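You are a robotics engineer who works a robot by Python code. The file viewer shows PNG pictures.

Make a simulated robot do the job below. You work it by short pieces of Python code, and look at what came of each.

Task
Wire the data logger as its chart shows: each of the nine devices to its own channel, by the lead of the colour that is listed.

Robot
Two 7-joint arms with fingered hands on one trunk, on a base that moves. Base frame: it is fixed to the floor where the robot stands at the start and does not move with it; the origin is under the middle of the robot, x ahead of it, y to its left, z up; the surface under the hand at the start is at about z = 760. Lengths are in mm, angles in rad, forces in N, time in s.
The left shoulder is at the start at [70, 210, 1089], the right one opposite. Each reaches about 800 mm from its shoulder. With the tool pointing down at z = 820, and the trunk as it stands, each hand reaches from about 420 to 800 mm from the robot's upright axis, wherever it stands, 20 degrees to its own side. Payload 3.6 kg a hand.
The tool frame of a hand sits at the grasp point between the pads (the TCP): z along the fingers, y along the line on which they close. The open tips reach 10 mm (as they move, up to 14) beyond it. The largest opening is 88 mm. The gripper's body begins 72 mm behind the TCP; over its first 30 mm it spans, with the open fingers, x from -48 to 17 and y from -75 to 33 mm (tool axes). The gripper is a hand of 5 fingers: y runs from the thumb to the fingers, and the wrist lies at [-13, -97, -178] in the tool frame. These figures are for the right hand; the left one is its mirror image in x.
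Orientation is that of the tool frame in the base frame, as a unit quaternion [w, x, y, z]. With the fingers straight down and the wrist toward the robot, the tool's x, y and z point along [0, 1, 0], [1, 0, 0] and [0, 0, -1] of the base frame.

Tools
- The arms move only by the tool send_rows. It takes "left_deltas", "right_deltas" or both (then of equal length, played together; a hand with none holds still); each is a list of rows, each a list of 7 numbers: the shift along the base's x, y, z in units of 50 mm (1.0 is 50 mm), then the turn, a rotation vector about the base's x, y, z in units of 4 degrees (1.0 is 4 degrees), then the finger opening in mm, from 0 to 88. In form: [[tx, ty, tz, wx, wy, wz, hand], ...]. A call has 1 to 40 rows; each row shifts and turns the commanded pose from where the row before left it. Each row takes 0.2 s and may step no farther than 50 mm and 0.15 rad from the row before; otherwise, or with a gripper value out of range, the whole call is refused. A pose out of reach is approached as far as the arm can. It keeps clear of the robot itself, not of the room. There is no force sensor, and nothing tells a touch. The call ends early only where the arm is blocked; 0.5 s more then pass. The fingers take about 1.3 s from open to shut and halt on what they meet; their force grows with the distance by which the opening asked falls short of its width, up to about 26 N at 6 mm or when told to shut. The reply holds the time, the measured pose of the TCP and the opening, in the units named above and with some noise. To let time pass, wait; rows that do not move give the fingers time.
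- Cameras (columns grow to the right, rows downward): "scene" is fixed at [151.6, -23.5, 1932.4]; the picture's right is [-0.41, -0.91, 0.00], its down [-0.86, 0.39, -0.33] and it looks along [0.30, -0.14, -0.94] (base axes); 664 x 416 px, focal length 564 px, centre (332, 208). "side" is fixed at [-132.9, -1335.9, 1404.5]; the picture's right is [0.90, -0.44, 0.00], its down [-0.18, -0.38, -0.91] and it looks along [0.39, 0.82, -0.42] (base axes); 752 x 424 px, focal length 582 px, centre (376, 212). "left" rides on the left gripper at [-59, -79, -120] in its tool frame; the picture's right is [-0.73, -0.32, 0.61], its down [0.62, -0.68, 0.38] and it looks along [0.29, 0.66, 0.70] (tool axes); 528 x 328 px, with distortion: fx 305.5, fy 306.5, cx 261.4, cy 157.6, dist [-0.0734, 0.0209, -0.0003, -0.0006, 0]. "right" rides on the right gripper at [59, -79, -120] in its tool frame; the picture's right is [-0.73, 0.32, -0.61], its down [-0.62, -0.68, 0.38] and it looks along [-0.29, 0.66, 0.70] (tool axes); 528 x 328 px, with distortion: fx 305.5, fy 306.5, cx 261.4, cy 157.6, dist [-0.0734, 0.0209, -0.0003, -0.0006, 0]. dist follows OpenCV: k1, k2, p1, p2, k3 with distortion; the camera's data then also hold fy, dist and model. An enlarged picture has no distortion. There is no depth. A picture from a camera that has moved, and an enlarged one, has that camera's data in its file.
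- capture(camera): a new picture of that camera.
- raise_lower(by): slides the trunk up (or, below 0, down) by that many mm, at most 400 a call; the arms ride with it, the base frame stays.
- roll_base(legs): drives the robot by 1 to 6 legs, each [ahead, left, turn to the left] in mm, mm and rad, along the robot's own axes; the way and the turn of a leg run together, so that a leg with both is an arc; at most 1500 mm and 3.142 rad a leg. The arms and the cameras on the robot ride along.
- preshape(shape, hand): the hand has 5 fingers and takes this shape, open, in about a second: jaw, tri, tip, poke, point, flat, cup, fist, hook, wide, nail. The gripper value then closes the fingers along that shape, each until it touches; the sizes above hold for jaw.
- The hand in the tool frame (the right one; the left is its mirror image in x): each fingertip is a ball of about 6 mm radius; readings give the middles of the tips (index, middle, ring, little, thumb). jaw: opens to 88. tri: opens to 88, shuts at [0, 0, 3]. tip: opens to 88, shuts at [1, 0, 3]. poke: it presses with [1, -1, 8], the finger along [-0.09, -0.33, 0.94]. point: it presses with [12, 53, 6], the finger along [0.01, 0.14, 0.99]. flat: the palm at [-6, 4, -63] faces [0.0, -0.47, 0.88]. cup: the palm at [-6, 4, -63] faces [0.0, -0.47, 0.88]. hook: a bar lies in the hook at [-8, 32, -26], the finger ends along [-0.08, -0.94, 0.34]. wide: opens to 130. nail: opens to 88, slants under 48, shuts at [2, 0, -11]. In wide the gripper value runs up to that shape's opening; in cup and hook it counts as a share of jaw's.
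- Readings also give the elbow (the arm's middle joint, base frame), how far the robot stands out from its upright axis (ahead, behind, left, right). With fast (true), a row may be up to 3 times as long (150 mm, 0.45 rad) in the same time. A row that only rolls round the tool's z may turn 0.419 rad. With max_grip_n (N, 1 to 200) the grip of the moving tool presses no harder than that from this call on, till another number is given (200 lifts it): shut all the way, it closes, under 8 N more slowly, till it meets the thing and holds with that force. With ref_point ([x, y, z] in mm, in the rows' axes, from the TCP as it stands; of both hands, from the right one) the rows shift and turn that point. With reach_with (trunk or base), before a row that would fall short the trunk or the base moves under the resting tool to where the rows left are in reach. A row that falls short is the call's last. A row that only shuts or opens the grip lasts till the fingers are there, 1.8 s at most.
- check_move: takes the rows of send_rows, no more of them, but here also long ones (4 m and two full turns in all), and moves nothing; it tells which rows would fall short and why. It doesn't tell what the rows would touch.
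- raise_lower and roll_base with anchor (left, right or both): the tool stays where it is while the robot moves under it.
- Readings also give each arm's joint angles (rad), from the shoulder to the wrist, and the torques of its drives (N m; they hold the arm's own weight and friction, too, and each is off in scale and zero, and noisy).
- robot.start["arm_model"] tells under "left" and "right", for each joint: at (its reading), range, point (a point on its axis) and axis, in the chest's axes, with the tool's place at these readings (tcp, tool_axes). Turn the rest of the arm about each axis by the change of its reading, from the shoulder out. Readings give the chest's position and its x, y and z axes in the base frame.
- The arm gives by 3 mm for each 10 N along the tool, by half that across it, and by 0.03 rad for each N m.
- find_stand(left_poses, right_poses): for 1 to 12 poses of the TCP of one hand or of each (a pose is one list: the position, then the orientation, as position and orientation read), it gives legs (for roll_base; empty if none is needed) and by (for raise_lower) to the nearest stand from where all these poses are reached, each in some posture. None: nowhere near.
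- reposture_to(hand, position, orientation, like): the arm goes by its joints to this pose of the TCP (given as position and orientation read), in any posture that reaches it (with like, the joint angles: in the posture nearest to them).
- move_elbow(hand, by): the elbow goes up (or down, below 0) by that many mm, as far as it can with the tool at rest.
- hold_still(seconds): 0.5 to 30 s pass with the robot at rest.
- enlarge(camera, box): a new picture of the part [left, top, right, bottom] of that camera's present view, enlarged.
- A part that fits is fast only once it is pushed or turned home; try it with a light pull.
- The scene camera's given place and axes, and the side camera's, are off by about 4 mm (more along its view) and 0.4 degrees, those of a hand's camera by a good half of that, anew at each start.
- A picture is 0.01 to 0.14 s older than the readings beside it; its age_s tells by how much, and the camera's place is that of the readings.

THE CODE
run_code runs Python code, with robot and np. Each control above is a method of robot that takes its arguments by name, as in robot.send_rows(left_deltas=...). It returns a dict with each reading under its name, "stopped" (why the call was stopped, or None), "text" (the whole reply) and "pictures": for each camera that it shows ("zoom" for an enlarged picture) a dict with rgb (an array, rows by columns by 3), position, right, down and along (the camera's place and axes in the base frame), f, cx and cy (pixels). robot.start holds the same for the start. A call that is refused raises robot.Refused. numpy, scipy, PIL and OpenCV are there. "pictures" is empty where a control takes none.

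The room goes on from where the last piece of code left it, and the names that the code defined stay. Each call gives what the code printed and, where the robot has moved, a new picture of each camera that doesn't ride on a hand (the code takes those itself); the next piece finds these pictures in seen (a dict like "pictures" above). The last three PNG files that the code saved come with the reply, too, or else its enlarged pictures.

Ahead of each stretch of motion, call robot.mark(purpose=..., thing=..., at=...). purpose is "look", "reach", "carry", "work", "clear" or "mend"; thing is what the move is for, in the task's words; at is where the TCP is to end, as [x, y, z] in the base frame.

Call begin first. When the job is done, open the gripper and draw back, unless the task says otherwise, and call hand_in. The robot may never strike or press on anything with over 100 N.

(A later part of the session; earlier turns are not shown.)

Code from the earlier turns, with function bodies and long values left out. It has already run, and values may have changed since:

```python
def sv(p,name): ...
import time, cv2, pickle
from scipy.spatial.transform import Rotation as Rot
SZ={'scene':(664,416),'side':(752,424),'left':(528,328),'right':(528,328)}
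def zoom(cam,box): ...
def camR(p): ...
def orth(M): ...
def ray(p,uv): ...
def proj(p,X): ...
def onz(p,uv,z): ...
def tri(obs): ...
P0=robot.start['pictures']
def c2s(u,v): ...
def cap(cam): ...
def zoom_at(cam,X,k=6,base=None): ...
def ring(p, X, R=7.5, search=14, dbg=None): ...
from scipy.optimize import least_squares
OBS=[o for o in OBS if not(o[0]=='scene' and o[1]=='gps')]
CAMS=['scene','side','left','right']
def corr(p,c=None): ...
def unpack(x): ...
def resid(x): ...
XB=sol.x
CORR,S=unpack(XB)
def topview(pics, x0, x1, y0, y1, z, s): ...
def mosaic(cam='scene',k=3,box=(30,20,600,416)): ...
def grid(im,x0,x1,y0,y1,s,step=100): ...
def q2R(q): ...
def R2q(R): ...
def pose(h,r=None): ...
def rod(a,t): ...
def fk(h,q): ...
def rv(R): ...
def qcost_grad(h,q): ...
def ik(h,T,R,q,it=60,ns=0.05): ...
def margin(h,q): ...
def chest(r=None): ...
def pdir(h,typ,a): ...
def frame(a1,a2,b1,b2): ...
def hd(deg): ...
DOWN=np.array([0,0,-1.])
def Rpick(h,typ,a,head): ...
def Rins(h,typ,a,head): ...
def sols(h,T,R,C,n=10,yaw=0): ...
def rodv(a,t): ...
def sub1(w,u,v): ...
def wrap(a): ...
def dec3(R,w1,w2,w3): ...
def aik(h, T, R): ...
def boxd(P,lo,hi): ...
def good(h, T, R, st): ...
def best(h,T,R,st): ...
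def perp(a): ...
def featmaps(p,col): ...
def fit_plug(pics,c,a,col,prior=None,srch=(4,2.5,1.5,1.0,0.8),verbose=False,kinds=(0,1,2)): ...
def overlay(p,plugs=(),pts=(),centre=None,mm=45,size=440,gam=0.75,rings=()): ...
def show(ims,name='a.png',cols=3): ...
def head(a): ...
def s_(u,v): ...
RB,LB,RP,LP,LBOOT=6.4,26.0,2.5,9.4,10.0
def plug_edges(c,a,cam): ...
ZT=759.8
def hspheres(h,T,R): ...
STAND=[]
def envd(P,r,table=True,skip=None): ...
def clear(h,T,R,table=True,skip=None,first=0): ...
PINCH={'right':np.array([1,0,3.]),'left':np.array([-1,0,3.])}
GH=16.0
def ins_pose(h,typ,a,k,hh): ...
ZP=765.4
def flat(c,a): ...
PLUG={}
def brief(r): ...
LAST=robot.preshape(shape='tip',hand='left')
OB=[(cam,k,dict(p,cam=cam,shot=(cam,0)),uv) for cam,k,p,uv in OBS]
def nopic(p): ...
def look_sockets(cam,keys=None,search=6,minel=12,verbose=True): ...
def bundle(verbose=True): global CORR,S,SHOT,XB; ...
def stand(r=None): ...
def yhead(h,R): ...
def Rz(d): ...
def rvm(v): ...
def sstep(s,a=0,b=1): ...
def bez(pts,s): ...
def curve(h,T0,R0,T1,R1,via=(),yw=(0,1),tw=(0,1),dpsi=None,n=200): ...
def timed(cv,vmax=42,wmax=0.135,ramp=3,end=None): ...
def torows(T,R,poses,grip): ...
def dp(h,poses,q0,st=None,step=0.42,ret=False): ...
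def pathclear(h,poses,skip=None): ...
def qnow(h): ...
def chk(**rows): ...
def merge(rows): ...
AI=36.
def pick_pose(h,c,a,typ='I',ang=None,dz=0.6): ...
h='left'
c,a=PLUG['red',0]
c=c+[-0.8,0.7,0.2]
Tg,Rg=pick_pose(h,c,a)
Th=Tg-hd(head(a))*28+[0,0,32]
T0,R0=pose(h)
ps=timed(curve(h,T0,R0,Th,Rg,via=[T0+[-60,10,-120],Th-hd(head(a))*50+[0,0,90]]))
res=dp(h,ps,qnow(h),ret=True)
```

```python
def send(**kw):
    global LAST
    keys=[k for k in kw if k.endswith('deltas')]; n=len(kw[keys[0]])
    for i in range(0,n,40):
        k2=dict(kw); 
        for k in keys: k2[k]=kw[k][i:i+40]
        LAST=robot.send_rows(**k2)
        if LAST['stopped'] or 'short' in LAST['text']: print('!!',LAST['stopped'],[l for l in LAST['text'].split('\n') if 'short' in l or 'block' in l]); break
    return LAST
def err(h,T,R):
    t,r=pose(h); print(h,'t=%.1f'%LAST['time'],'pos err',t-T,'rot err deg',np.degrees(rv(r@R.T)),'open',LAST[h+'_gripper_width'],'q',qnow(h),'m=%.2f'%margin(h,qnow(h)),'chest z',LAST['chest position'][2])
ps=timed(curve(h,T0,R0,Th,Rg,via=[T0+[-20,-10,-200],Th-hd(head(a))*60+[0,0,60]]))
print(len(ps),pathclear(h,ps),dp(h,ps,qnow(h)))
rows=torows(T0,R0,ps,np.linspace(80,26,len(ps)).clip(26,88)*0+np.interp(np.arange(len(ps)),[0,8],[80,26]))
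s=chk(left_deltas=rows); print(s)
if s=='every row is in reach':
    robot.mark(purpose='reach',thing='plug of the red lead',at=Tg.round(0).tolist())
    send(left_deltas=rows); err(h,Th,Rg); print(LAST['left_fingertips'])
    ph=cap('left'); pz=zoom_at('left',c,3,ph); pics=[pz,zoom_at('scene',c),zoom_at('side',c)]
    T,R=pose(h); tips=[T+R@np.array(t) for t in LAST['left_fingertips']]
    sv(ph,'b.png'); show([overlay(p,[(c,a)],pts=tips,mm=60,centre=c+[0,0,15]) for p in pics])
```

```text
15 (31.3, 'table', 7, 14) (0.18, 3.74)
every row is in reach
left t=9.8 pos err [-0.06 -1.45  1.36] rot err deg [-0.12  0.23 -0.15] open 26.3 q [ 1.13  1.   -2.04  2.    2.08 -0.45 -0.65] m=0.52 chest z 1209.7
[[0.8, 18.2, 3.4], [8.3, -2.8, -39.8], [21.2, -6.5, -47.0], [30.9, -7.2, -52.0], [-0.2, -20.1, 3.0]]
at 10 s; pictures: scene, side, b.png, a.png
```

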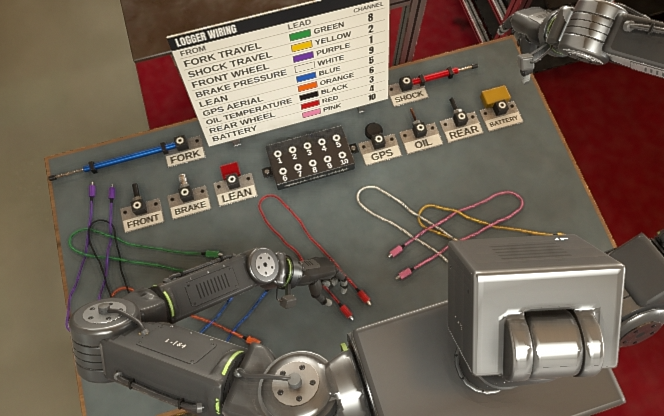

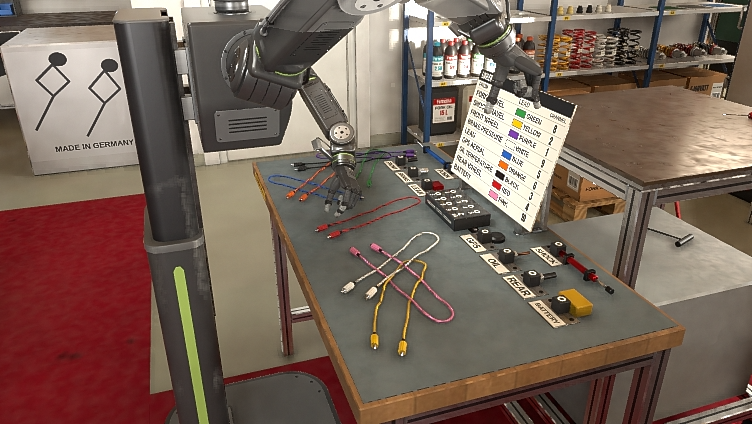

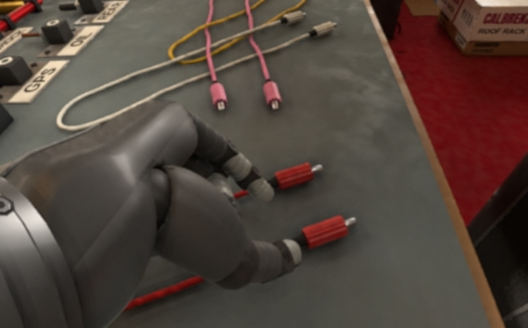

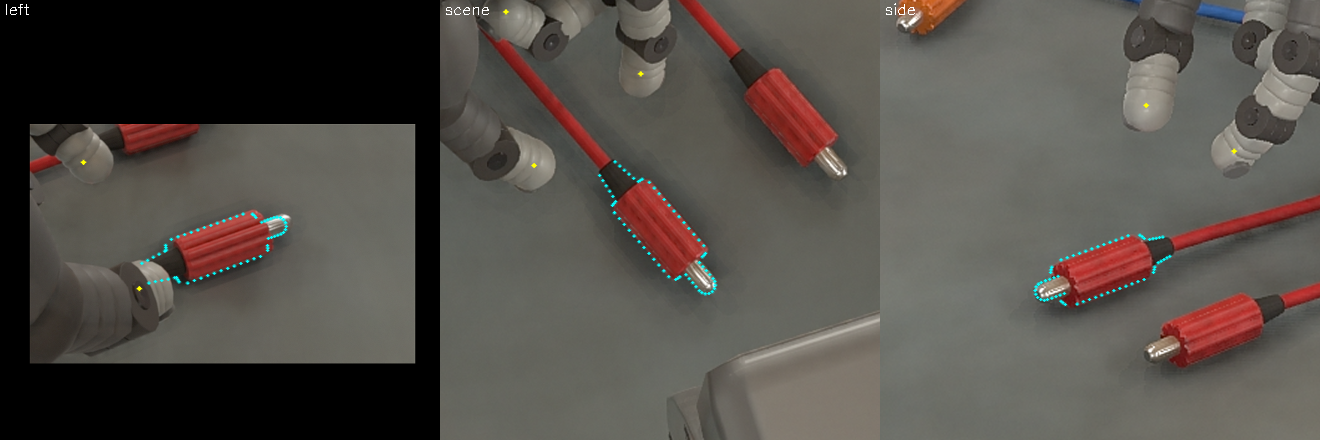

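```python
FREE=[]   # dict(obs=[(cam,p,uv)],table=bool)
def shotof(p): return (p['cam'],LAST['time'] if p['cam'] in('left','right') else 0)
def add_plug(pics,c,a,col,table=True,minpts=22):
    obs=[]; out=[]
    for p in pics:
        v=c-p['position']; v/=np.linalg.norm(v)
        c1,a1,info=fit_plug([p],c,a,col,prior=lambda c2,a2:np.r_[((c2-c)@v)/1.0,(a2-a)/0.03],srch=(4,2.5,1.5,0.8))
        out.append((p['cam'],info[0],np.round(c1-c,1).tolist()))
        if info[0]>=minpts: pp=nopic(p); pp['shot']=shotof(p); obs.append((p['cam'],pp,proj(corr(p),c1)))
    if len(obs)>=2: FREE.append(dict(obs=obs,table=table))
    return out
ZPE=765.5
def bundle(verbose=True):
    global CORR,S,XB,ZP,ZT,ZPE,SHOTE
    allo=[(cam,p,uv,k) for cam,k,p,uv in OB]+[(cam,p,uv,i) for i,f in enumerate(FREE) for cam,p,uv in f['obs']]
    shots=sorted({p['shot'] for cam,p,uv,k in allo if cam in('left','right')}); n0=47; SK=list(S); N=len(allo)
    ci=np.array([CAMS.index(o[0]) for o in allo]); si=np.array([shots.index(o[1]['shot']) if o[0] in('left','right') else -1 for o in allo])
    st0=np.array([o[0] in('left','right') and o[1]['shot'][1]==0 for o in allo])
    Pn=np.array([o[1]['position'] for o in allo]); Rn=np.array([orth(camR(o[1])) for o in allo])
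    dc=np.array([[(o[2][0]-o[1]['cx'])/o[1]['f'],(o[2][1]-o[1]['cy'])/o[1]['f'],1] for o in allo]); dc/=np.linalg.norm(dc,axis=1)[:,None]
    pi=np.array([SK.index(o[3]) if isinstance(o[3],str) else len(SK)+o[3] for o in allo]); tab=np.array([f['table'] for f in FREE],bool); nf=len(FREE)
    sig=np.where(pi<len(SK),0.2,0.3)
    def res(x,ret=False):
        C,Sx=unpack(x); so=x[n0:n0+3]; zp=x[n0+3]; E=np.vstack([x[n0+4:].reshape(-1,6)*[1,1,1,1e-3,1e-3,1e-3],np.zeros(6)])
        c=np.array([C[k] for k in CAMS])[ci]+E[si]
        o=Pn+np.einsum('nji,nj->ni',Rn,c[:,:3]); d=np.einsum('nji,nj->ni',Rn,Rot.from_rotvec(c[:,3:]).apply(dc))
        o=o-st0[:,None]*np.c_[so[0]-so[2]*o[:,1]/1000,so[1]+so[2]*o[:,0]/1000,np.zeros(N)]
        d=d-st0[:,None]*np.c_[-so[2]*d[:,1]/1000,so[2]*d[:,0]/1000,np.zeros(N)]
        M=np.eye(3)-d[:,:,None]*d[:,None,:]; X=np.array([Sx[k] for k in SK]); rz=[]
        if nf:
            A=np.zeros((len(SK)+nf,3,3)); b=np.zeros((len(SK)+nf,3)); np.add.at(A,pi,M); np.add.at(b,pi,np.einsum('nij,nj->ni',M,o)); A=A[len(SK):]; b=b[len(SK):]
            A[tab,2,2]+=0.5; b[tab,2]+=0.5*zp; Xf=np.linalg.solve(A,b[...,None])[...,0]; X=np.vstack([X,Xf]); rz=(Xf[tab,2]-zp)/0.42
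        r=(np.einsum('nij,nj->ni',M,X[pi]-o)/sig[:,None]).ravel()
        if ret: return r.reshape(-1,3)*sig[:,None]
        r=np.r_[r,rz]; r=[np.sign(r)*np.sqrt(4*np.log1p(r*r/4))]
        for i,cn in enumerate(CAMS):
            k=1 if i<2 else 0.6
            r+=[x[6*i:6*i+3]/(np.array([2.5,2.5,5])*k),x[6*i+3:6*i+6]/(4.5*k)]
        r+=[so/3,[(zp-766.4)/3],(x[n0+4:].reshape(-1,6)/[.35,.35,.35,1.3,1.3,1.3]).ravel()]
        return np.concatenate(r)
    x0=np.r_[XB[:n0+3],ZPE,np.zeros(6*len(shots))]; so=least_squares(res,x0,max_nfev=15); XB=so.x; old=S
    CORR,S=unpack(XB); cov=np.linalg.inv(so.jac.T@so.jac); ZPE=ZP=XB[n0+3]; ZT=ZP-6.4; SHOTE=dict(zip(shots,XB[n0+4:].reshape(-1,6)))
    if verbose:
        e=np.linalg.norm(res(XB,True),axis=1)
        print('res mean %.2f max %.2f'%(e.mean(),e.max()),'S1',S['1'],'+-',np.sqrt(np.diag(cov))[24:27],'shift',S['1']-old['1'],'ZP %.2f'%ZP,'shots max',np.abs(XB[n0+4:].reshape(-1,6)).max(0))
        if verbose>1:
            for cn in CAMS: print(' ',cn,CORR[cn][:3],np.degrees(CORR[cn][3:]))
for key in [('red',0),('red',1),('pink',0),('pink',1)]:
    c_,a_=PLUG[key]; c_=c_+[-0.8,0.7,0.2]
    pics=[zoom_at('left',c_,4,ph),zoom_at('scene',c_),zoom_at('side',c_)]
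    print(key,add_plug(pics,c_,a_,key[0]))
    if key==('red',0): pics0=pics
look_sockets('left'); bundle(2)
c,a,info=fit_plug(pics0,c,a,'red',prior=flat); print(c,head(a),info)
pt=zoom_at('left',T,3,ph); tips=[T+R@np.array(t) for t in LAST['left_fingertips']]
show([overlay(p,[(c,a)],pts=tips,mm=45,centre=c+[10,3,18]) for p in [pt]+pics0[1:]])
```

```text
('red', 0) [('left', 46, [-1.9, -0.5, 0.4]), ('scene', 40, [-0.0, -0.3, 0.3]), ('side', 54, [-0.2, -0.2, -0.2])]
('red', 1) [('left', 47, [-1.8, -0.3, 0.6]), ('scene', 46, [0.1, -0.3, 0.2]), ('side', 48, [0.1, -0.2, -0.1])]
('pink', 0) [('left', 45, [-2.1, 0.3, 0.7]), ('scene', 41, [0.1, -0.3, 0.0]), ('side', 34, [-0.3, 0.1, 0.0])]
('pink', 1) [('left', 41, [-2.0, 0.4, 1.0]), ('scene', 44, [-0.1, -0.4, 0.0]), ('side', 39, [-0.5, 0.1, 0.0])]
left []
res mean 0.04 max 0.18 S1 [ 683.3  -128.38  794.21] +- [0.82 0.82 1.09] shift [-1.11  0.7   0.63] ZP 766.50 shots max [0.15 0.08 0.1  0.42 0.47 0.42]
  scene [-3.28  0.59 -3.06] [ 0.08  0.09 -0.29]
  side [ 0.99 -0.24  3.16] [-0.05  0.05  0.23]
  left [-0.19 -1.95 -3.94] [ 0.04 -0.03 -0.1 ]
  right [-1.96  1.19 -3.38] [-0.04 -0.23  0.12]
[ 307.98 -125.09  766.25] -163.88310649763616 [46, 41, 45]
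at 10 s; pictures: a.png
```

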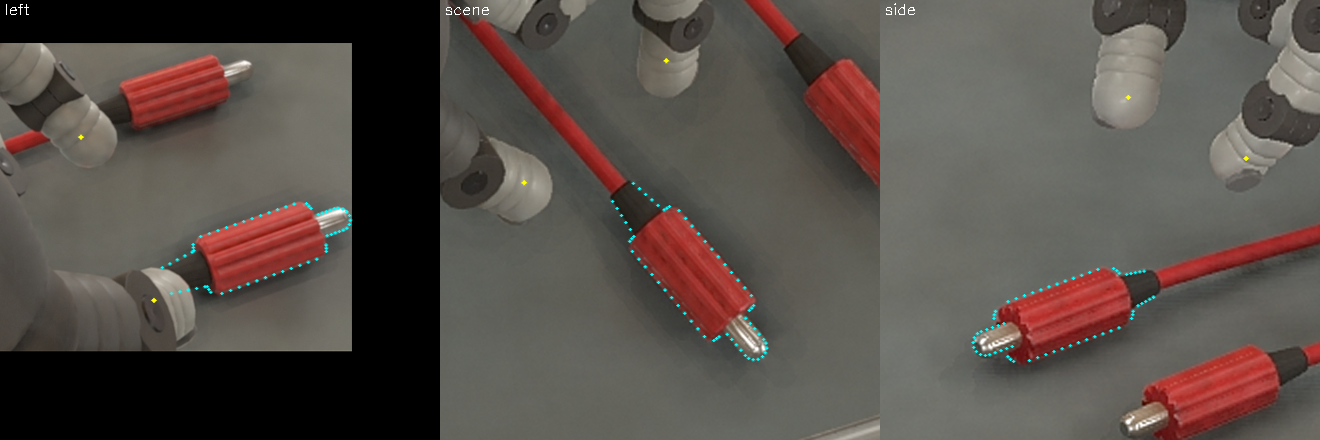

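```python
PINCH={'right':np.array([0.5,-0.5,3.2]),'left':np.array([0,-0.5,3.2])}
Tg,Rg=pick_pose(h,c,a,dz=0.5)
T0,R0=pose(h)
ps=timed(curve(h,T0,R0,Tg,Rg,via=[Tg+[0,0,14]-hd(head(a))*4]),vmax=14,ramp=2,end=3)
print(len(ps))
send(left_deltas=torows(T0,R0,ps,24)); err(h,Tg,Rg); print(LAST['left_fingertips'])
def views(h,X,k=3,fixed=True):
    return [zoom_at(h,X,k)]+([zoom_at('scene',X),zoom_at('side',X)] if fixed else [])
def tipsw(h):
    T,R=pose(h); f=LAST[h+'_fingertips']; return [T+R@np.array(f[i]) for i in (0,4)]
pics=views(h,c); show([overlay(p,[(c,a)],pts=tipsw(h),mm=35) for p in pics])
```

```text
6
left t=11.3 pos err [-1.01  0.82  1.56] rot err deg [0.02 0.25 0.06] open 25.2 q [ 1.03  0.95 -2.06  1.97  2.03 -0.36 -0.66] m=0.50 chest z 1209.9
[[0.8, 18.2, 3.4], [7.0, -2.9, -38.3], [21.2, -6.5, -47.0], [29.7, -7.1, -52.0], [-0.7, -17.7, 1.8]]
at 11 s; pictures: scene, side, a.png
```

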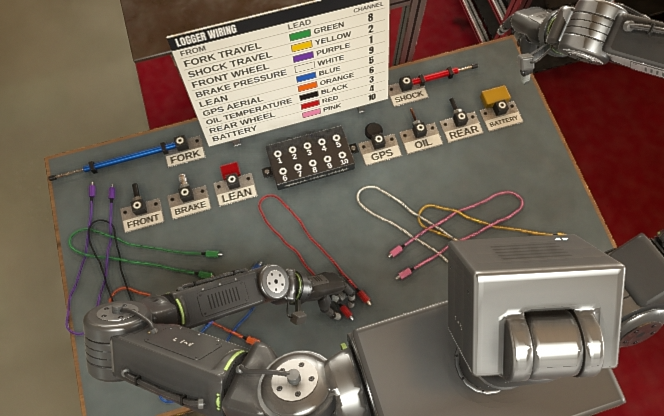

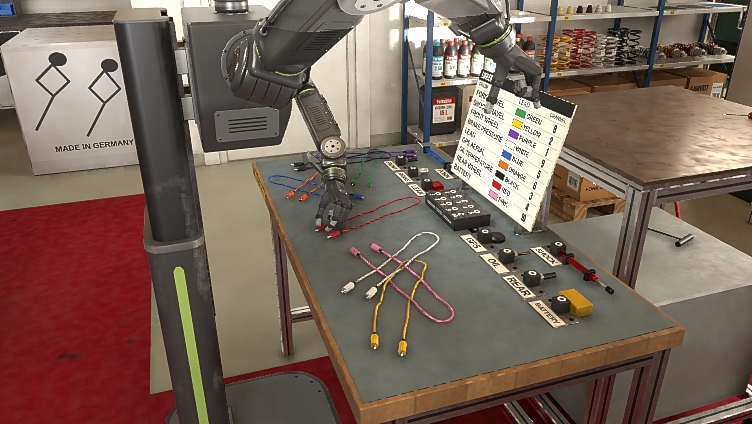

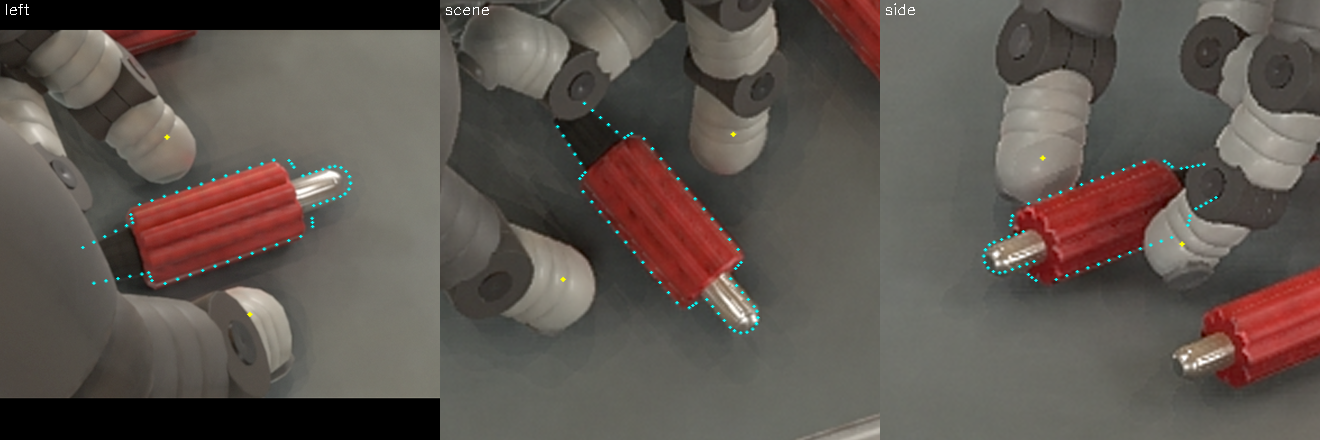

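```python
print(LAST['left_joint torques'])
p1=zoom_at('side',c+[20,0,10])
send(left_deltas=[[0,0,0,0,0,0,0]]); err(h,Tg,Rg); print(LAST['left_fingertips'],LAST['left_joint torques'])
pics=views(h,c)
c1,a1,info=fit_plug(pics,c,a,'red'); print(c1-c,a1,head(a1),info)
show([overlay(p,[(c1,a1)],pts=tipsw(h),mm=35) for p in pics]); sv(p1,'b.png')
```

```text
[7.65, 1.74, 1.62, 1.37, -0.33, -0.16, -0.1]
left t=12.1 pos err [0.09 0.42 1.16] rot err deg [ 0.07 -0.11  0.06] open 10.4 q [ 1.04  0.95 -2.07  1.98  2.02 -0.35 -0.65] m=0.50 chest z 1210.9
[[0.1, 14.6, 3.6], [7.0, -2.9, -38.3], [21.2, -6.5, -47.0], [29.7, -7.1, -52.0], [-0.5, -11.5, 3.2]] [7.74, 2.4, 0.52, 0.88, -0.55, -0.41, -0.18]
[ 0.37 -1.03  0.07] [-0.96 -0.27  0.  ] -164.06453513488353 [37, 50, 28]
at 12 s; pictures: scene, side, a.png, b.png
```

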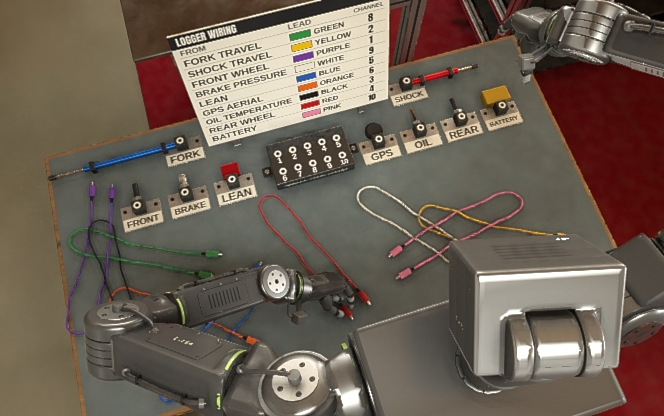

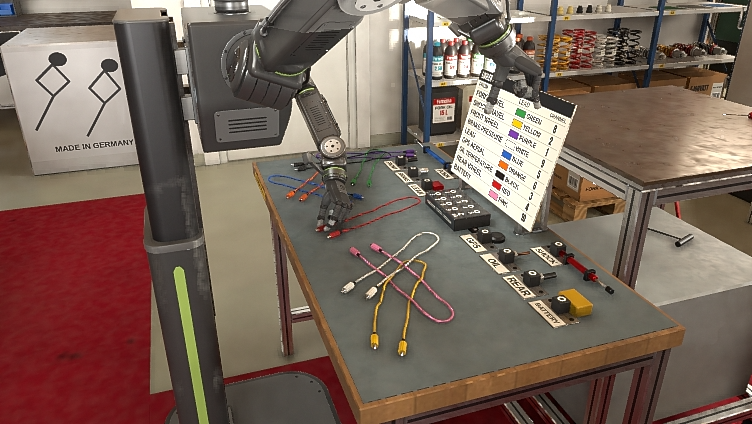

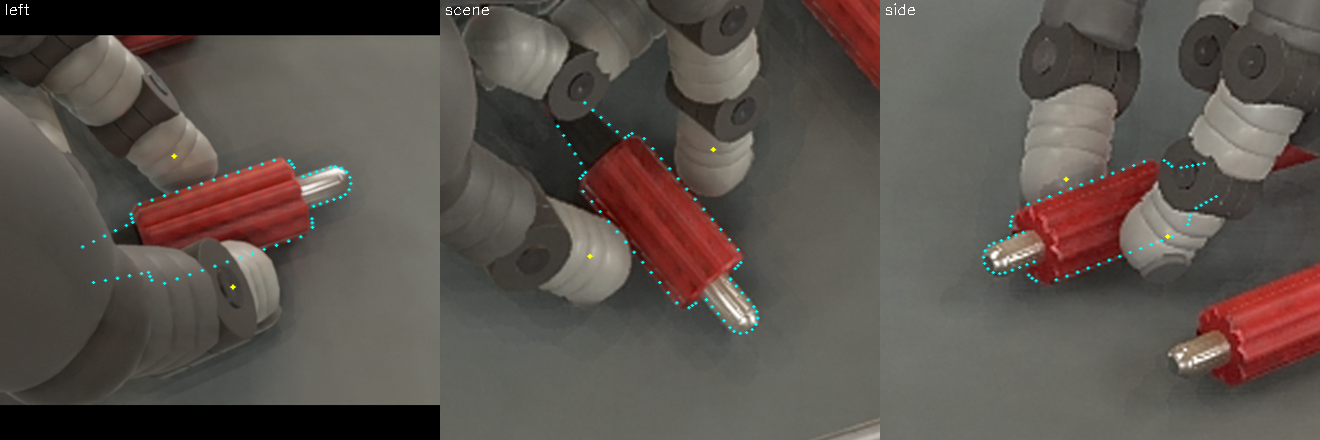

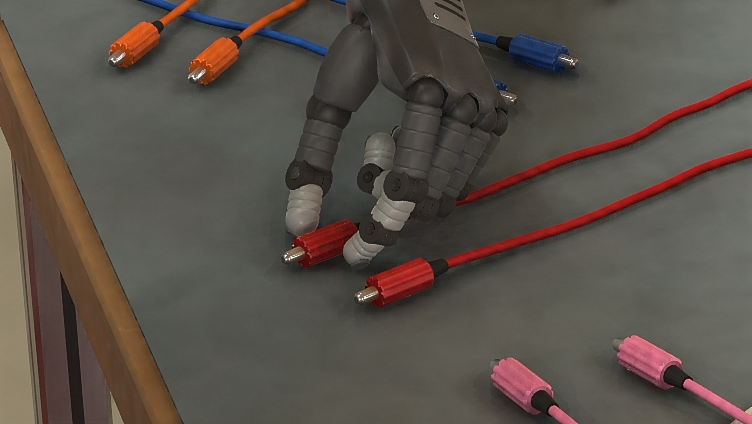

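```python
HELD={}
def sethold(h,c,a):
    T,R=pose(h); HELD[h]=(R.T@(c-T),R.T@a); print('in hand: centre',HELD[h][0],'dir',HELD[h][1],'angle %.1f, y %.1f'%(np.degrees(np.arctan2(HELD[h][1][2],abs(HELD[h][1][0]))),np.degrees(np.arcsin(HELD[h][1][1]))))
def held(h):
    T,R=pose(h); return T+R@HELD[h][0],R@HELD[h][1]
def align(u,v):
    w=np.cross(u,v); n=np.linalg.norm(w); return np.eye(3) if n<1e-9 else rod(w/n,np.arctan2(n,u@v))
def over(h,k,hh,gap,typ='I'):
    # pin tip 'gap' above the socket's face
    R=Rins(h,typ,AI if typ=='I' else 48,hh); R=align(R@HELD[h][1],DOWN)@R
    return S[k]+[0,0,gap+LP+LB/2]-R@HELD[h][0],R
sethold(h,c1,a1)
Tv,Rv=over(h,'4',-20,14); T0,R0=pose(h)
ps=timed(curve(h,T0,R0,Tv,Rv,via=[T0+[0,0,110],Tv+[-70,0,70]],yw=(0.1,0.9),tw=(0.1,0.9)),vmax=36,ramp=4)
rows=torows(T0,R0,ps,0); print(len(ps),pathclear(h,ps),dp(h,ps,qnow(h)),chk(left_deltas=rows))
robot.mark(purpose='carry',thing='red lead to channel 4',at=over(h,'4',-20,-LP)[0].round(0).tolist())
send(left_deltas=rows[:9]); err(h,*ps[8])
c,a=held(h); pics=views(h,c); c1,a1,info=fit_plug(pics,c,a,'red'); print(c1-c,info); sethold(h,c1,a1)
show([overlay(p,[(c1,a1)],pts=tipsw(h),mm=45) for p in pics])
```

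```text
in hand: centre [-1.62  0.97  6.32] dir [-0.81 -0.    0.58] angle 35.6, y -0.2
19 (7.8, 'table', 7, 0) (0.35, 2.05) every row is in reach
left t=15.5 pos err [ 0.05  1.52 -3.69] rot err deg [ 0.02  0.12 -0.13] open 0.1 q [ 1.49  0.81 -2.09  2.16  1.   -0.49  0.07] m=0.36 chest z 1211.1
[-6.01 -0.54 22.67] [3, 0, 3]
in hand: centre [ -5.14   1.62 -16.87] dir [-0.65  0.63  0.44] angle 34.0, y 38.7
at 16 s; pictures: scene, side, a.png
```

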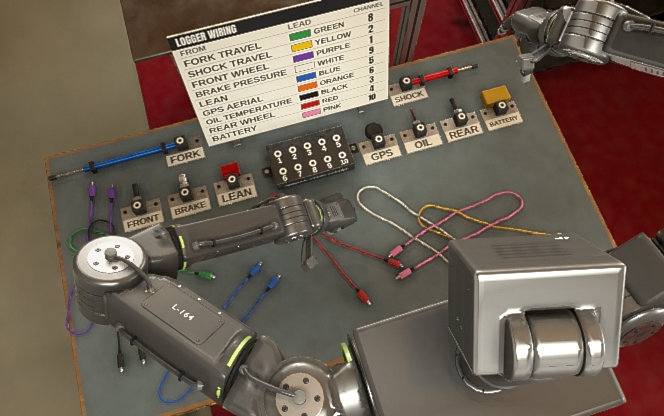

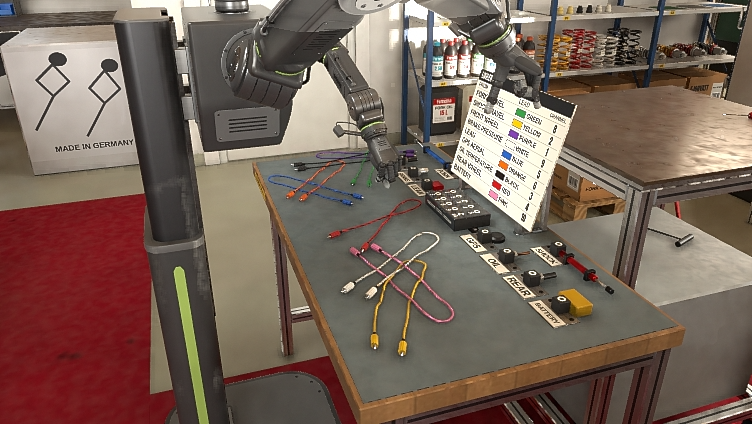

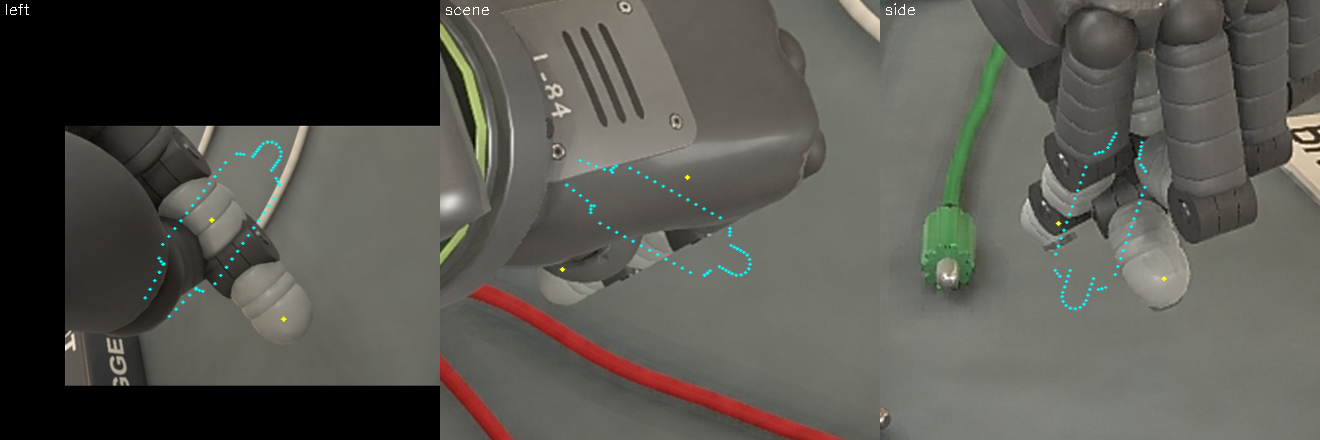

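```python
print(LAST['text'])
T,R=pose(h)
p1=zoom_at('side',T+[0,0,0],5); sv(p1,'a.png'); p2=zoom_at('scene',[380,-220,766],4); sv(p2,'b.png'); sv(cap('left'),'c.png')
```

```text
time: 15.5
left_position: [455.5, -171.3, 865.6]
left_orientation: [0.001, 0.998, -0.007, 0.054]
left_gripper_width: 0.1
left_shape: tip
left_fingertips: [[-5.4, -19.9, -8.3], [7.8, 0.9, -44.0], [21.2, -5.8, -50.9], [30.6, -7.6, -55.7], [3.1, 12.0, -5.2]]
left_joint angles: [1.492, 0.812, -2.091, 2.157, 1.005, -0.489, 0.073]
left_joint torques: [14.09, 0.34, 4.6, 1.52, 0.07, 0.16, 0.0]
left_elbow: [419.9, 186.2, 1174.8]
right_position: [536.0, -524.2, 1133.6]
right_orientation: [-0.001, 0.748, 0.663, 0.0]
right_gripper_width: 88.0
right_shape: tip
right_fingertips: [[0.4, 48.4, 1.4], [-7.2, -3.8, -38.9], [-20.4, -6.1, -46.3], [-30.5, -7.4, -52.0], [-0.1, -49.6, 0.3]]
right_joint angles: [-0.37, 2.206, 0.438, 2.084, 1.548, -0.84, 0.972]
right_joint torques: [11.17, 9.27, 4.96, -2.97, -0.27, 0.3, -0.08]
right_elbow: [183.8, -658.7, 1376.5]
left joints allow a turn about the tool's z of: [0.175, -1.047]
trunk travel left (down, up): [-745.0, 195.0]
robot x, y, heading: [71.7, -190.2, -0.122]
stands out: [554.0, 267.0, 488.0, 529.0]
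chest position: [77.5, -191.7, 1211.1]
chest axes: [[0.9928, -0.1199, -0.0024], [0.1199, 0.9928, 0.0004], [0.0023, -0.0007, 1.0]]
at 16 s; pictures: a.png, b.png, c.png
```

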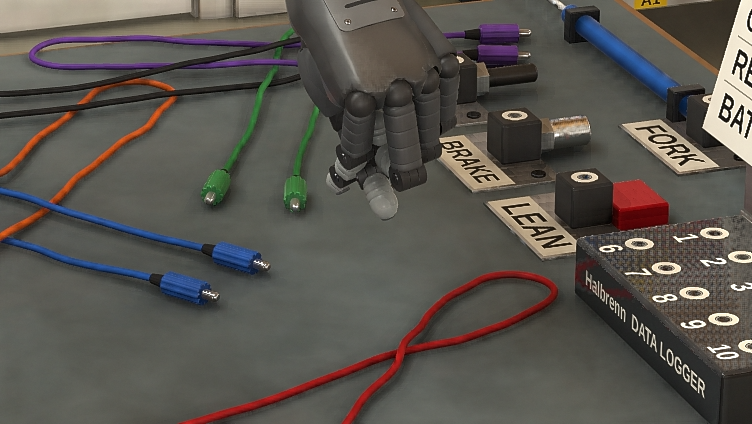

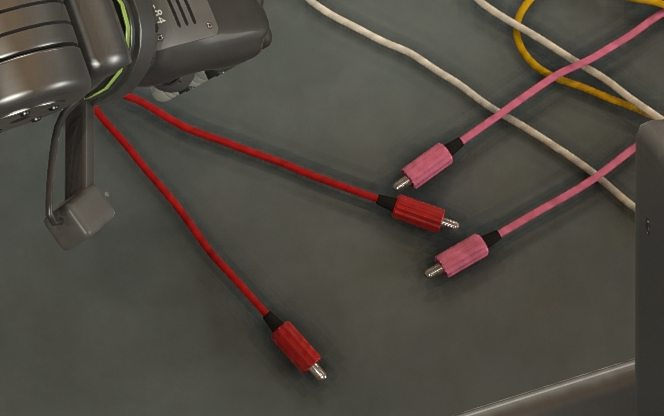

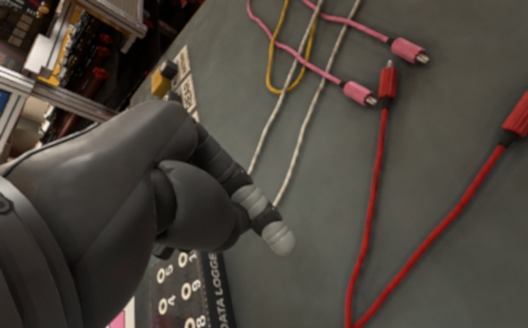

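```python
q=corr(p2); A_=onz(q,(385,202),ZP); B_=onz(q,(457,226),ZP); a0=(B_-A_)/np.linalg.norm(B_-A_); c0=A_+a0*21
def meas(col,c0,a0,h=None,fixed=True):
    pics=([zoom_at(h,c0,3)] if h else [])+([zoom_at('scene',c0),zoom_at('side',c0)] if fixed else [])
    c,a,info=fit_plug(pics,c0,a0,col,prior=flat,srch=(5,3,2,1.2,0.8)); print(col,c,round(head(a),1),info,'moved',c-c0); return c,a,pics
ims=[]
c,a,pics=meas('red',c0,a0); PLUG['red',0]=(c,a); ims+=[overlay(p,[(c,a)],mm=45,size=330) for p in pics]
c,a,pics=meas('red',PLUG['red',1][0]+[-2,1.4,1],PLUG['red',1][1]); PLUG['red',1]=(c,a); ims+=[overlay(p,[(c,a)],mm=45,size=330) for p in pics]
show(ims,cols=4)
for i in (0,1):
    c,a=PLUG['red',i]
    for hh_ in ('left','right'): print(i,hh_,best(hh_,*pick_pose(hh_,c,a),stand()))
```

```text
red [ 360.1  -260.7   766.32] -134.0 [43, 37] moved [ 1.7   1.88 -0.18]
red [ 321.87 -170.92  766.22] -163.1 [43, 46] moved [ 0.35 -0.21 -0.16]
0 left 0.5570618162748722
0 right 0.1870571610044931
1 left 0.5822315009587471
1 right 0.48539772268307235
at 16 s; pictures: a.png
```

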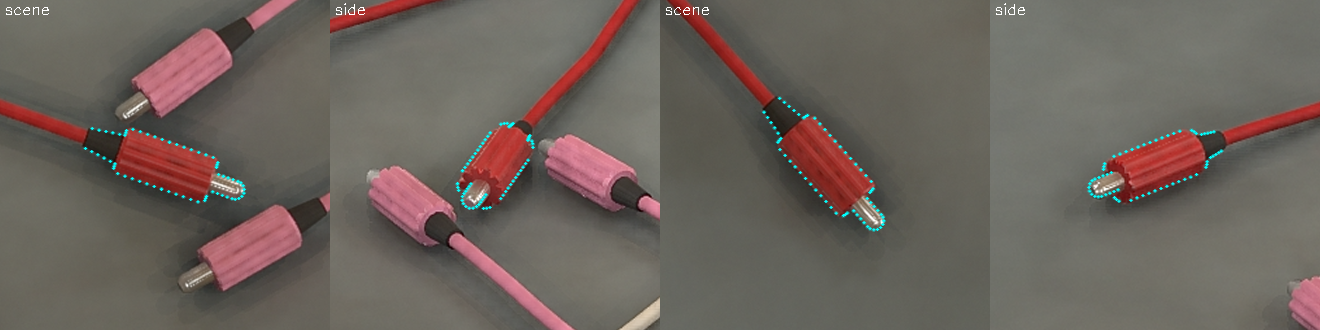

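```python
def hoverof(Tg,a): return Tg-hd(head(a))*30+[0,0,30]
c,a=PLUG['red',1]; Tg,Rg=pick_pose(h,c,a,dz=0.8); Th=hoverof(Tg,a); T0,R0=pose(h)
ps=timed(curve(h,T0,R0,Th,Rg,via=[Th-hd(head(a))*35+[0,0,45]]),vmax=25,wmax=0.1)
rows=torows(T0,R0,ps,np.interp(np.arange(len(ps)),[0,len(ps)-4,len(ps)-3],[40,40,25])); print(len(ps),pathclear(h,ps),dp(h,ps,qnow(h)),chk(left_deltas=rows))
robot.mark(purpose='mend',thing='plug of the red lead',at=Tg.round(0).tolist())
send(left_deltas=rows); err(h,Th,Rg); print(LAST['left_fingertips'])
c,a,pics=meas('red',c,a,h)
show([overlay(p,[(c,a)],pts=tipsw(h),mm=50,centre=c+[10,0,10]) for p in pics])
```

```text
12 (30.6, 'table', 7, 11) (0.34, 1.08) every row is in reach
left t=18.6 pos err [-2.39  0.38 -0.71] rot err deg [ 0.16 -0.02  0.39] open 21.0 q [ 1.1   0.86 -2.    1.94  1.97 -0.4  -0.46] m=0.57 chest z 1216.2
[[-1.4, 10.3, 2.4], [7.6, -3.0, -41.4], [21.4, -5.4, -46.8], [29.9, -6.5, -52.9], [-1.4, -10.4, 0.1]]
red [ 322.   -170.67  765.88] -162.6 [41, 38, 49] moved [ 0.14  0.25 -0.34]
at 19 s; pictures: scene, side, a.png
```

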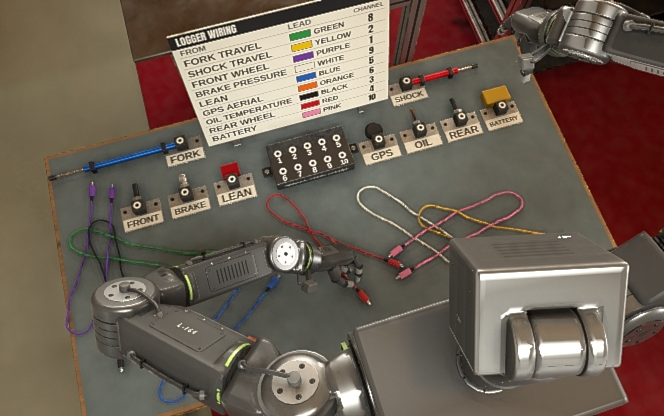

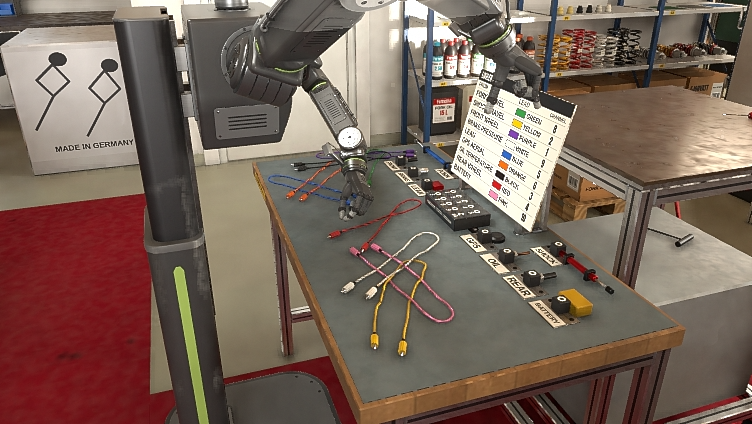

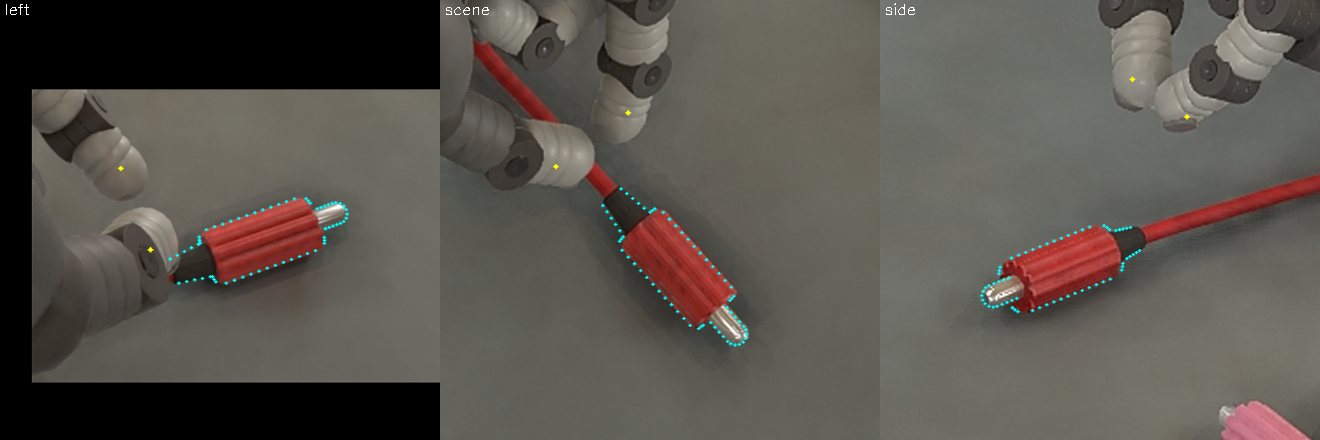

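```python
for i in range(2):
    LAST=robot.hold_still(seconds=0.5); err(h,Th,Rg); print(LAST['left_fingertips'])
```

```text
left t=19.1 pos err [-2.59  0.38 -0.91] rot err deg [ 0.16 -0.02  0.39] open 22.6 q [ 1.1   0.86 -2.    1.94  1.97 -0.4  -0.46] m=0.57 chest z 1216.2
[[-0.8, 18.0, 4.1], [7.2, -3.2, -39.2], [20.8, -5.7, -46.2], [30.1, -6.6, -51.4], [-0.4, -18.6, 3.1]]
left t=19.6 pos err [-2.49  0.38 -0.91] rot err deg [ 0.16 -0.02  0.39] open 22.5 q [ 1.1   0.86 -2.    1.94  1.97 -0.4  -0.46] m=0.57 chest z 1216.2
[[-0.8, 18.0, 4.1], [7.2, -3.2, -39.2], [20.8, -5.7, -46.2], [30.1, -6.6, -51.4], [-0.4, -18.6, 3.1]]
at 20 s; pictures: scene, side
```

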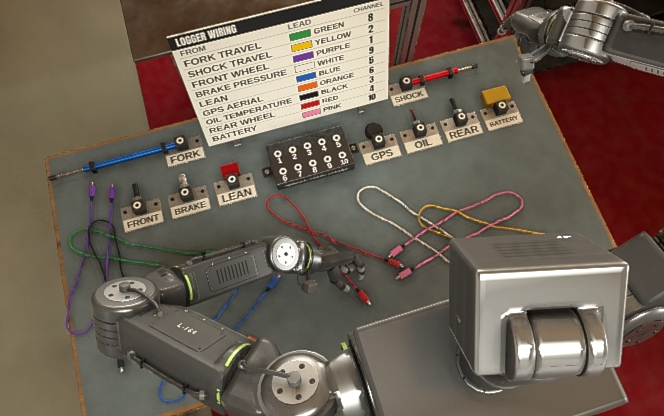

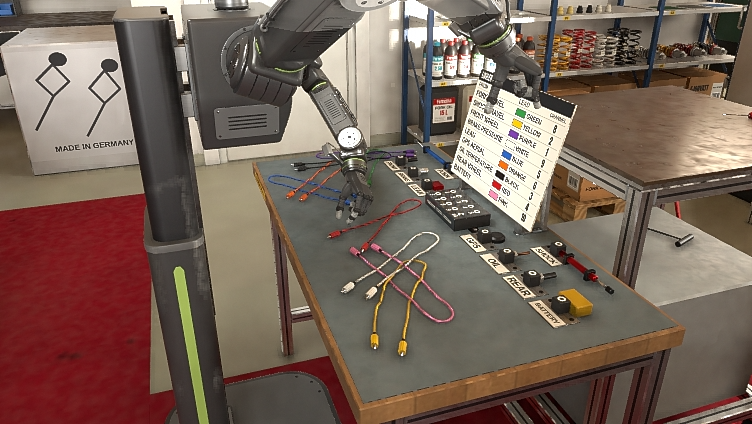

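```python
PINCH={'right':np.array([0.5,0.3,3.4]),'left':np.array([-0.3,0.3,3.4])}
Tg,Rg=pick_pose(h,c,a,dz=0.8); T0,R0=pose(h)
ps=timed(curve(h,T0,R0,Tg,Rg,via=[Tg+[0,0,14]-hd(head(a))*4]),vmax=14,ramp=2,end=3)
send(left_deltas=torows(T0,R0,ps,25)); err(h,Tg,Rg); print(LAST['left_fingertips'])
e=pose(h)[0]-Tg
if np.abs(e).max()<2.6:
    send(left_deltas=[[0,0,0,0,0,0,0]],max_grip_n=7); err(h,Tg,Rg); print(LAST['left_fingertips'])
pics=views(h,c)
c1,a1,info=fit_plug(pics,c,a,'red'); print(c1-c,a1,head(a1),info); sethold(h,c1,a1)
show([overlay(p,[(c1,a1)],pts=tipsw(h),mm=35) for p in pics])
```

```text
left t=21.2 pos err [0.19 0.41 2.25] rot err deg [ 0.16 -0.02 -0.19] open 22.5 q [ 1.06  0.81 -2.06  1.93  1.9  -0.3  -0.43] m=0.50 chest z 1213.2
[[-0.8, 18.0, 4.1], [7.2, -3.2, -39.2], [20.8, -5.7, -46.2], [30.1, -6.6, -51.4], [-0.4, -18.6, 3.1]]
left t=22.8 pos err [0.09 0.41 2.35] rot err deg [ 0.16 -0.02 -0.19] open 4.9 q [ 1.06  0.81 -2.06  1.93  1.9  -0.3  -0.43] m=0.50 chest z 1213.3
[[-1.8, 7.7, 4.1], [7.8, -3.0, -44.8], [21.4, -6.2, -50.5], [29.5, -5.9, -55.9], [0.1, -10.7, 2.7]]
[-0.89  1.44  0.49] [-0.98 -0.21  0.03] -168.06801013690762 [35, 43, 23]
in hand: centre [-1.68 -0.94  7.68] dir [-0.82 -0.09  0.56] angle 34.4, y -5.3
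at 23 s; pictures: scene, side, a.png
```

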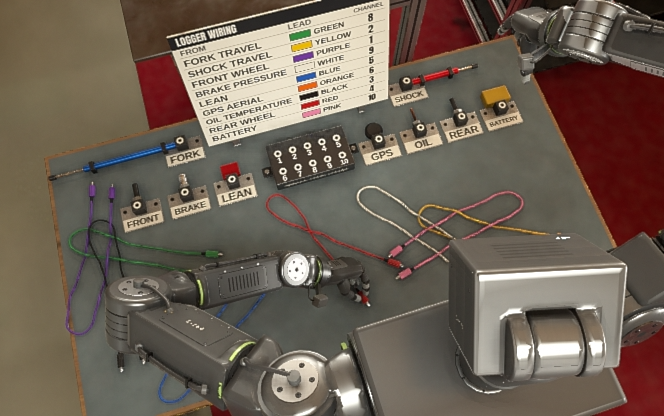

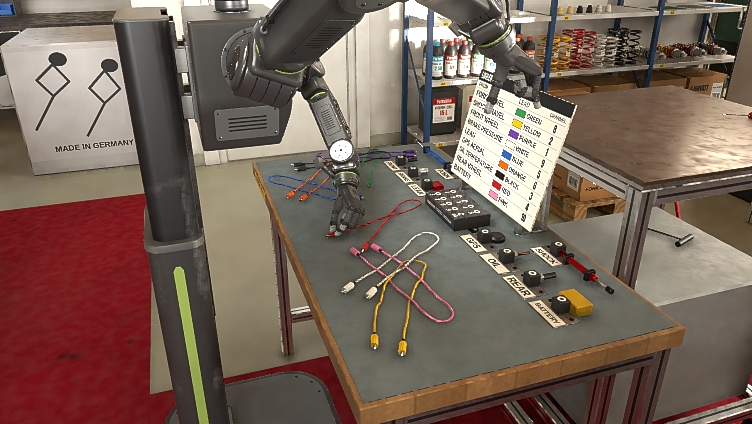

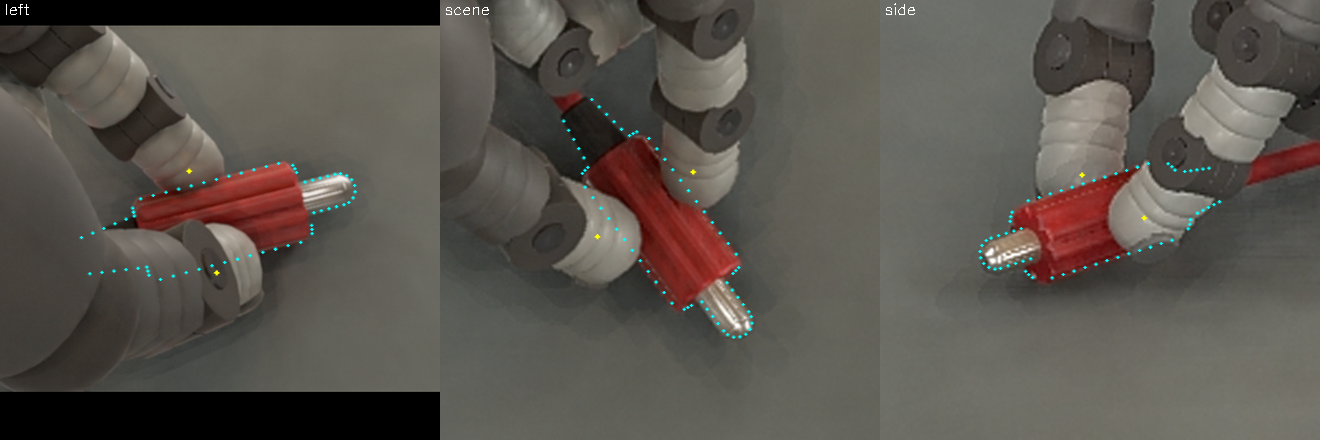

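```python
print(LAST['left_joint torques'])
LAST=robot.hold_still(seconds=0.5); err(h,Tg,Rg); print(LAST['left_fingertips'],LAST['left_joint torques'])
pics=[zoom_at(h,c,5),zoom_at('scene',c,10),zoom_at('side',c,10)]
c1,a1,info=fit_plug(pics,c1,a1,'red'); print(c1-c,a1,head(a1),info); sethold(h,c1,a1); print([t-c1 for t in tipsw(h)])
show([overlay(p,[(c1,a1)],pts=tipsw(h),mm=24,size=520) for p in pics])
```

```text
[11.56, 1.22, 3.59, 2.56, 0.2, 0.0, 0.0]
left t=23.3 pos err [0.09 0.31 2.65] rot err deg [ 0.16 -0.02 -0.19] open 3.8 q [ 1.06  0.81 -2.06  1.93  1.9  -0.3  -0.43] m=0.50 chest z 1213.3
[[-0.9, 8.6, 4.1], [7.7, -2.5, -48.2], [20.9, -5.2, -54.0], [29.9, -6.2, -59.0], [-0.4, -10.7, 2.2]] [11.31, 1.5, 3.29, 2.3, 0.12, -0.04, -0.04]
[-0.77  1.23  0.12] [-0.98 -0.21  0.02] -167.69815457284915 [32, 48, 29]
in hand: centre [-1.23 -0.8   8.17] dir [-0.82 -0.09  0.57] angle 34.9, y -5.0
[array([ 5.33, -8.2 ,  3.08]), array([ 1.05, 10.68,  4.38])]
at 23 s; pictures: scene, side, a.png
```

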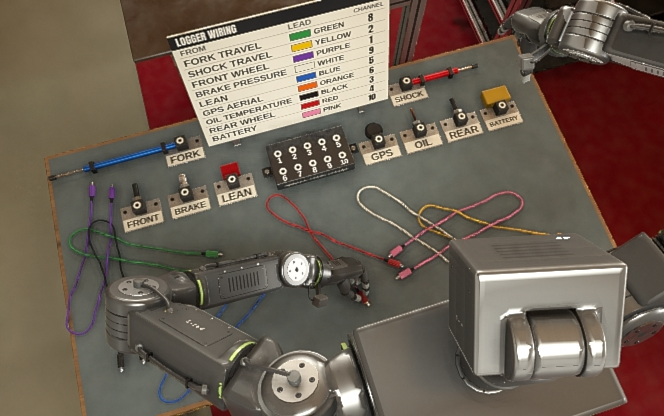

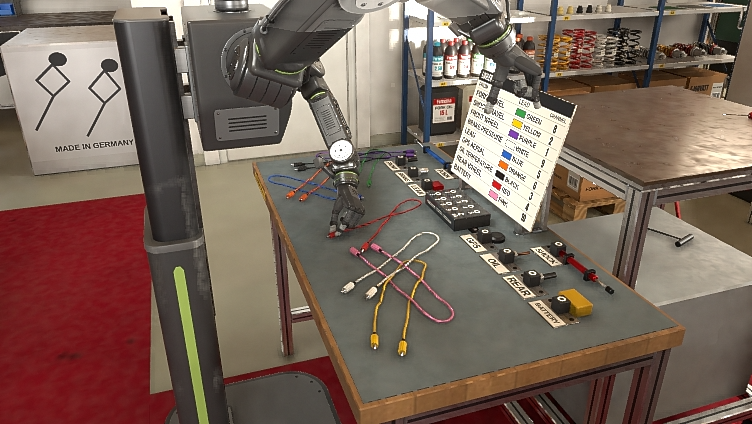

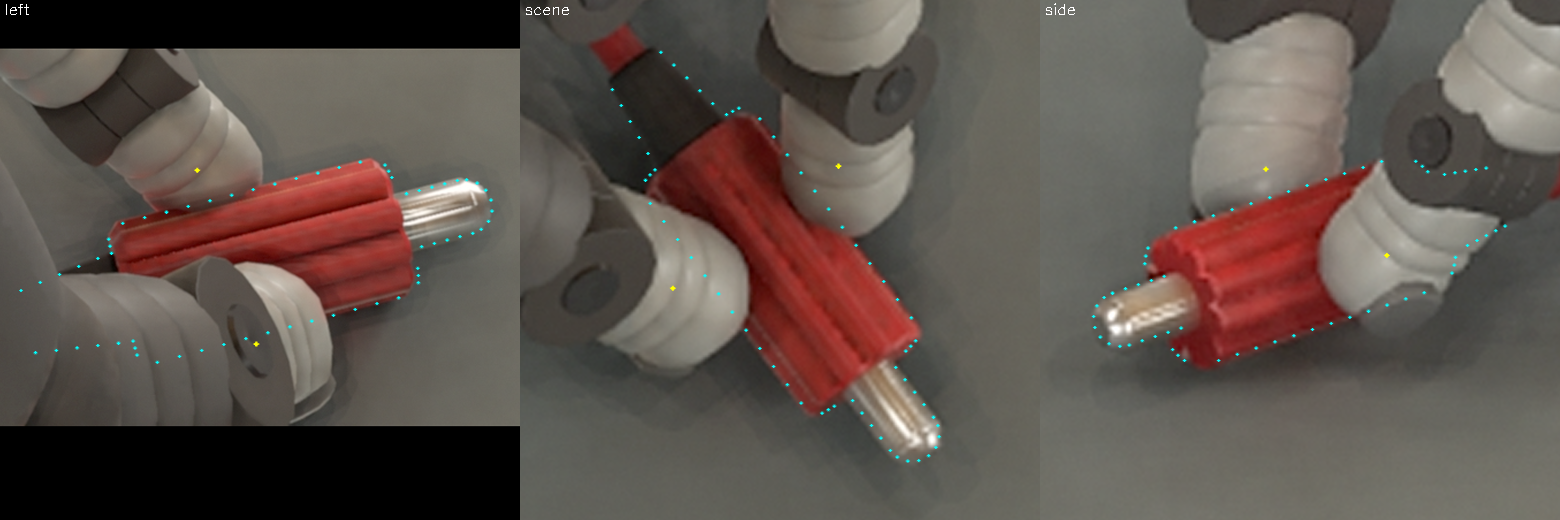

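```python
T0,R0=pose(h)
send(left_deltas=[[0,0,0,0,0,0,22],[0,0,-2.2/50,0,0,0,22],[0,0,-2.2/50,0,0,0,22]]); err(h,T0+[0,0,-4.4],R0); print(LAST['left_fingertips'],LAST['left_joint torques'])
print([t-c1 for t in tipsw(h)])
pics=[zoom_at(h,c,4),zoom_at('scene',c,7),zoom_at('side',c,7)]
c1,a1,info=fit_plug(pics,c1,a1,'red'); print(c1-c,a1,head(a1),info)
show([overlay(p,[(c1,a1)],pts=tipsw(h),mm=35,size=500) for p in pics])
```

```text
left t=25.3 pos err [ 1.2 -1.2  2.5] rot err deg [ 0.01 -0.03 -0.02] open 22.0 q [ 1.05  0.8  -2.06  1.92  1.91 -0.3  -0.44] m=0.51 chest z 1213.4
[[-0.7, 17.3, 3.1], [6.3, -3.2, -39.5], [20.4, -5.5, -45.6], [30.7, -7.1, -51.2], [-0.4, -18.1, 3.4]] [9.34, 1.28, 1.33, 1.13, -0.34, -0.19, -0.15]
[array([  9.82, -17.49,   1.85]), array([-0.61, 16.34,  1.52])]
[-0.17  1.74  0.15] [-0.98 -0.21  0.01] -167.6178541951934 [37, 31, 32]
at 25 s; pictures: scene, side, a.png
```

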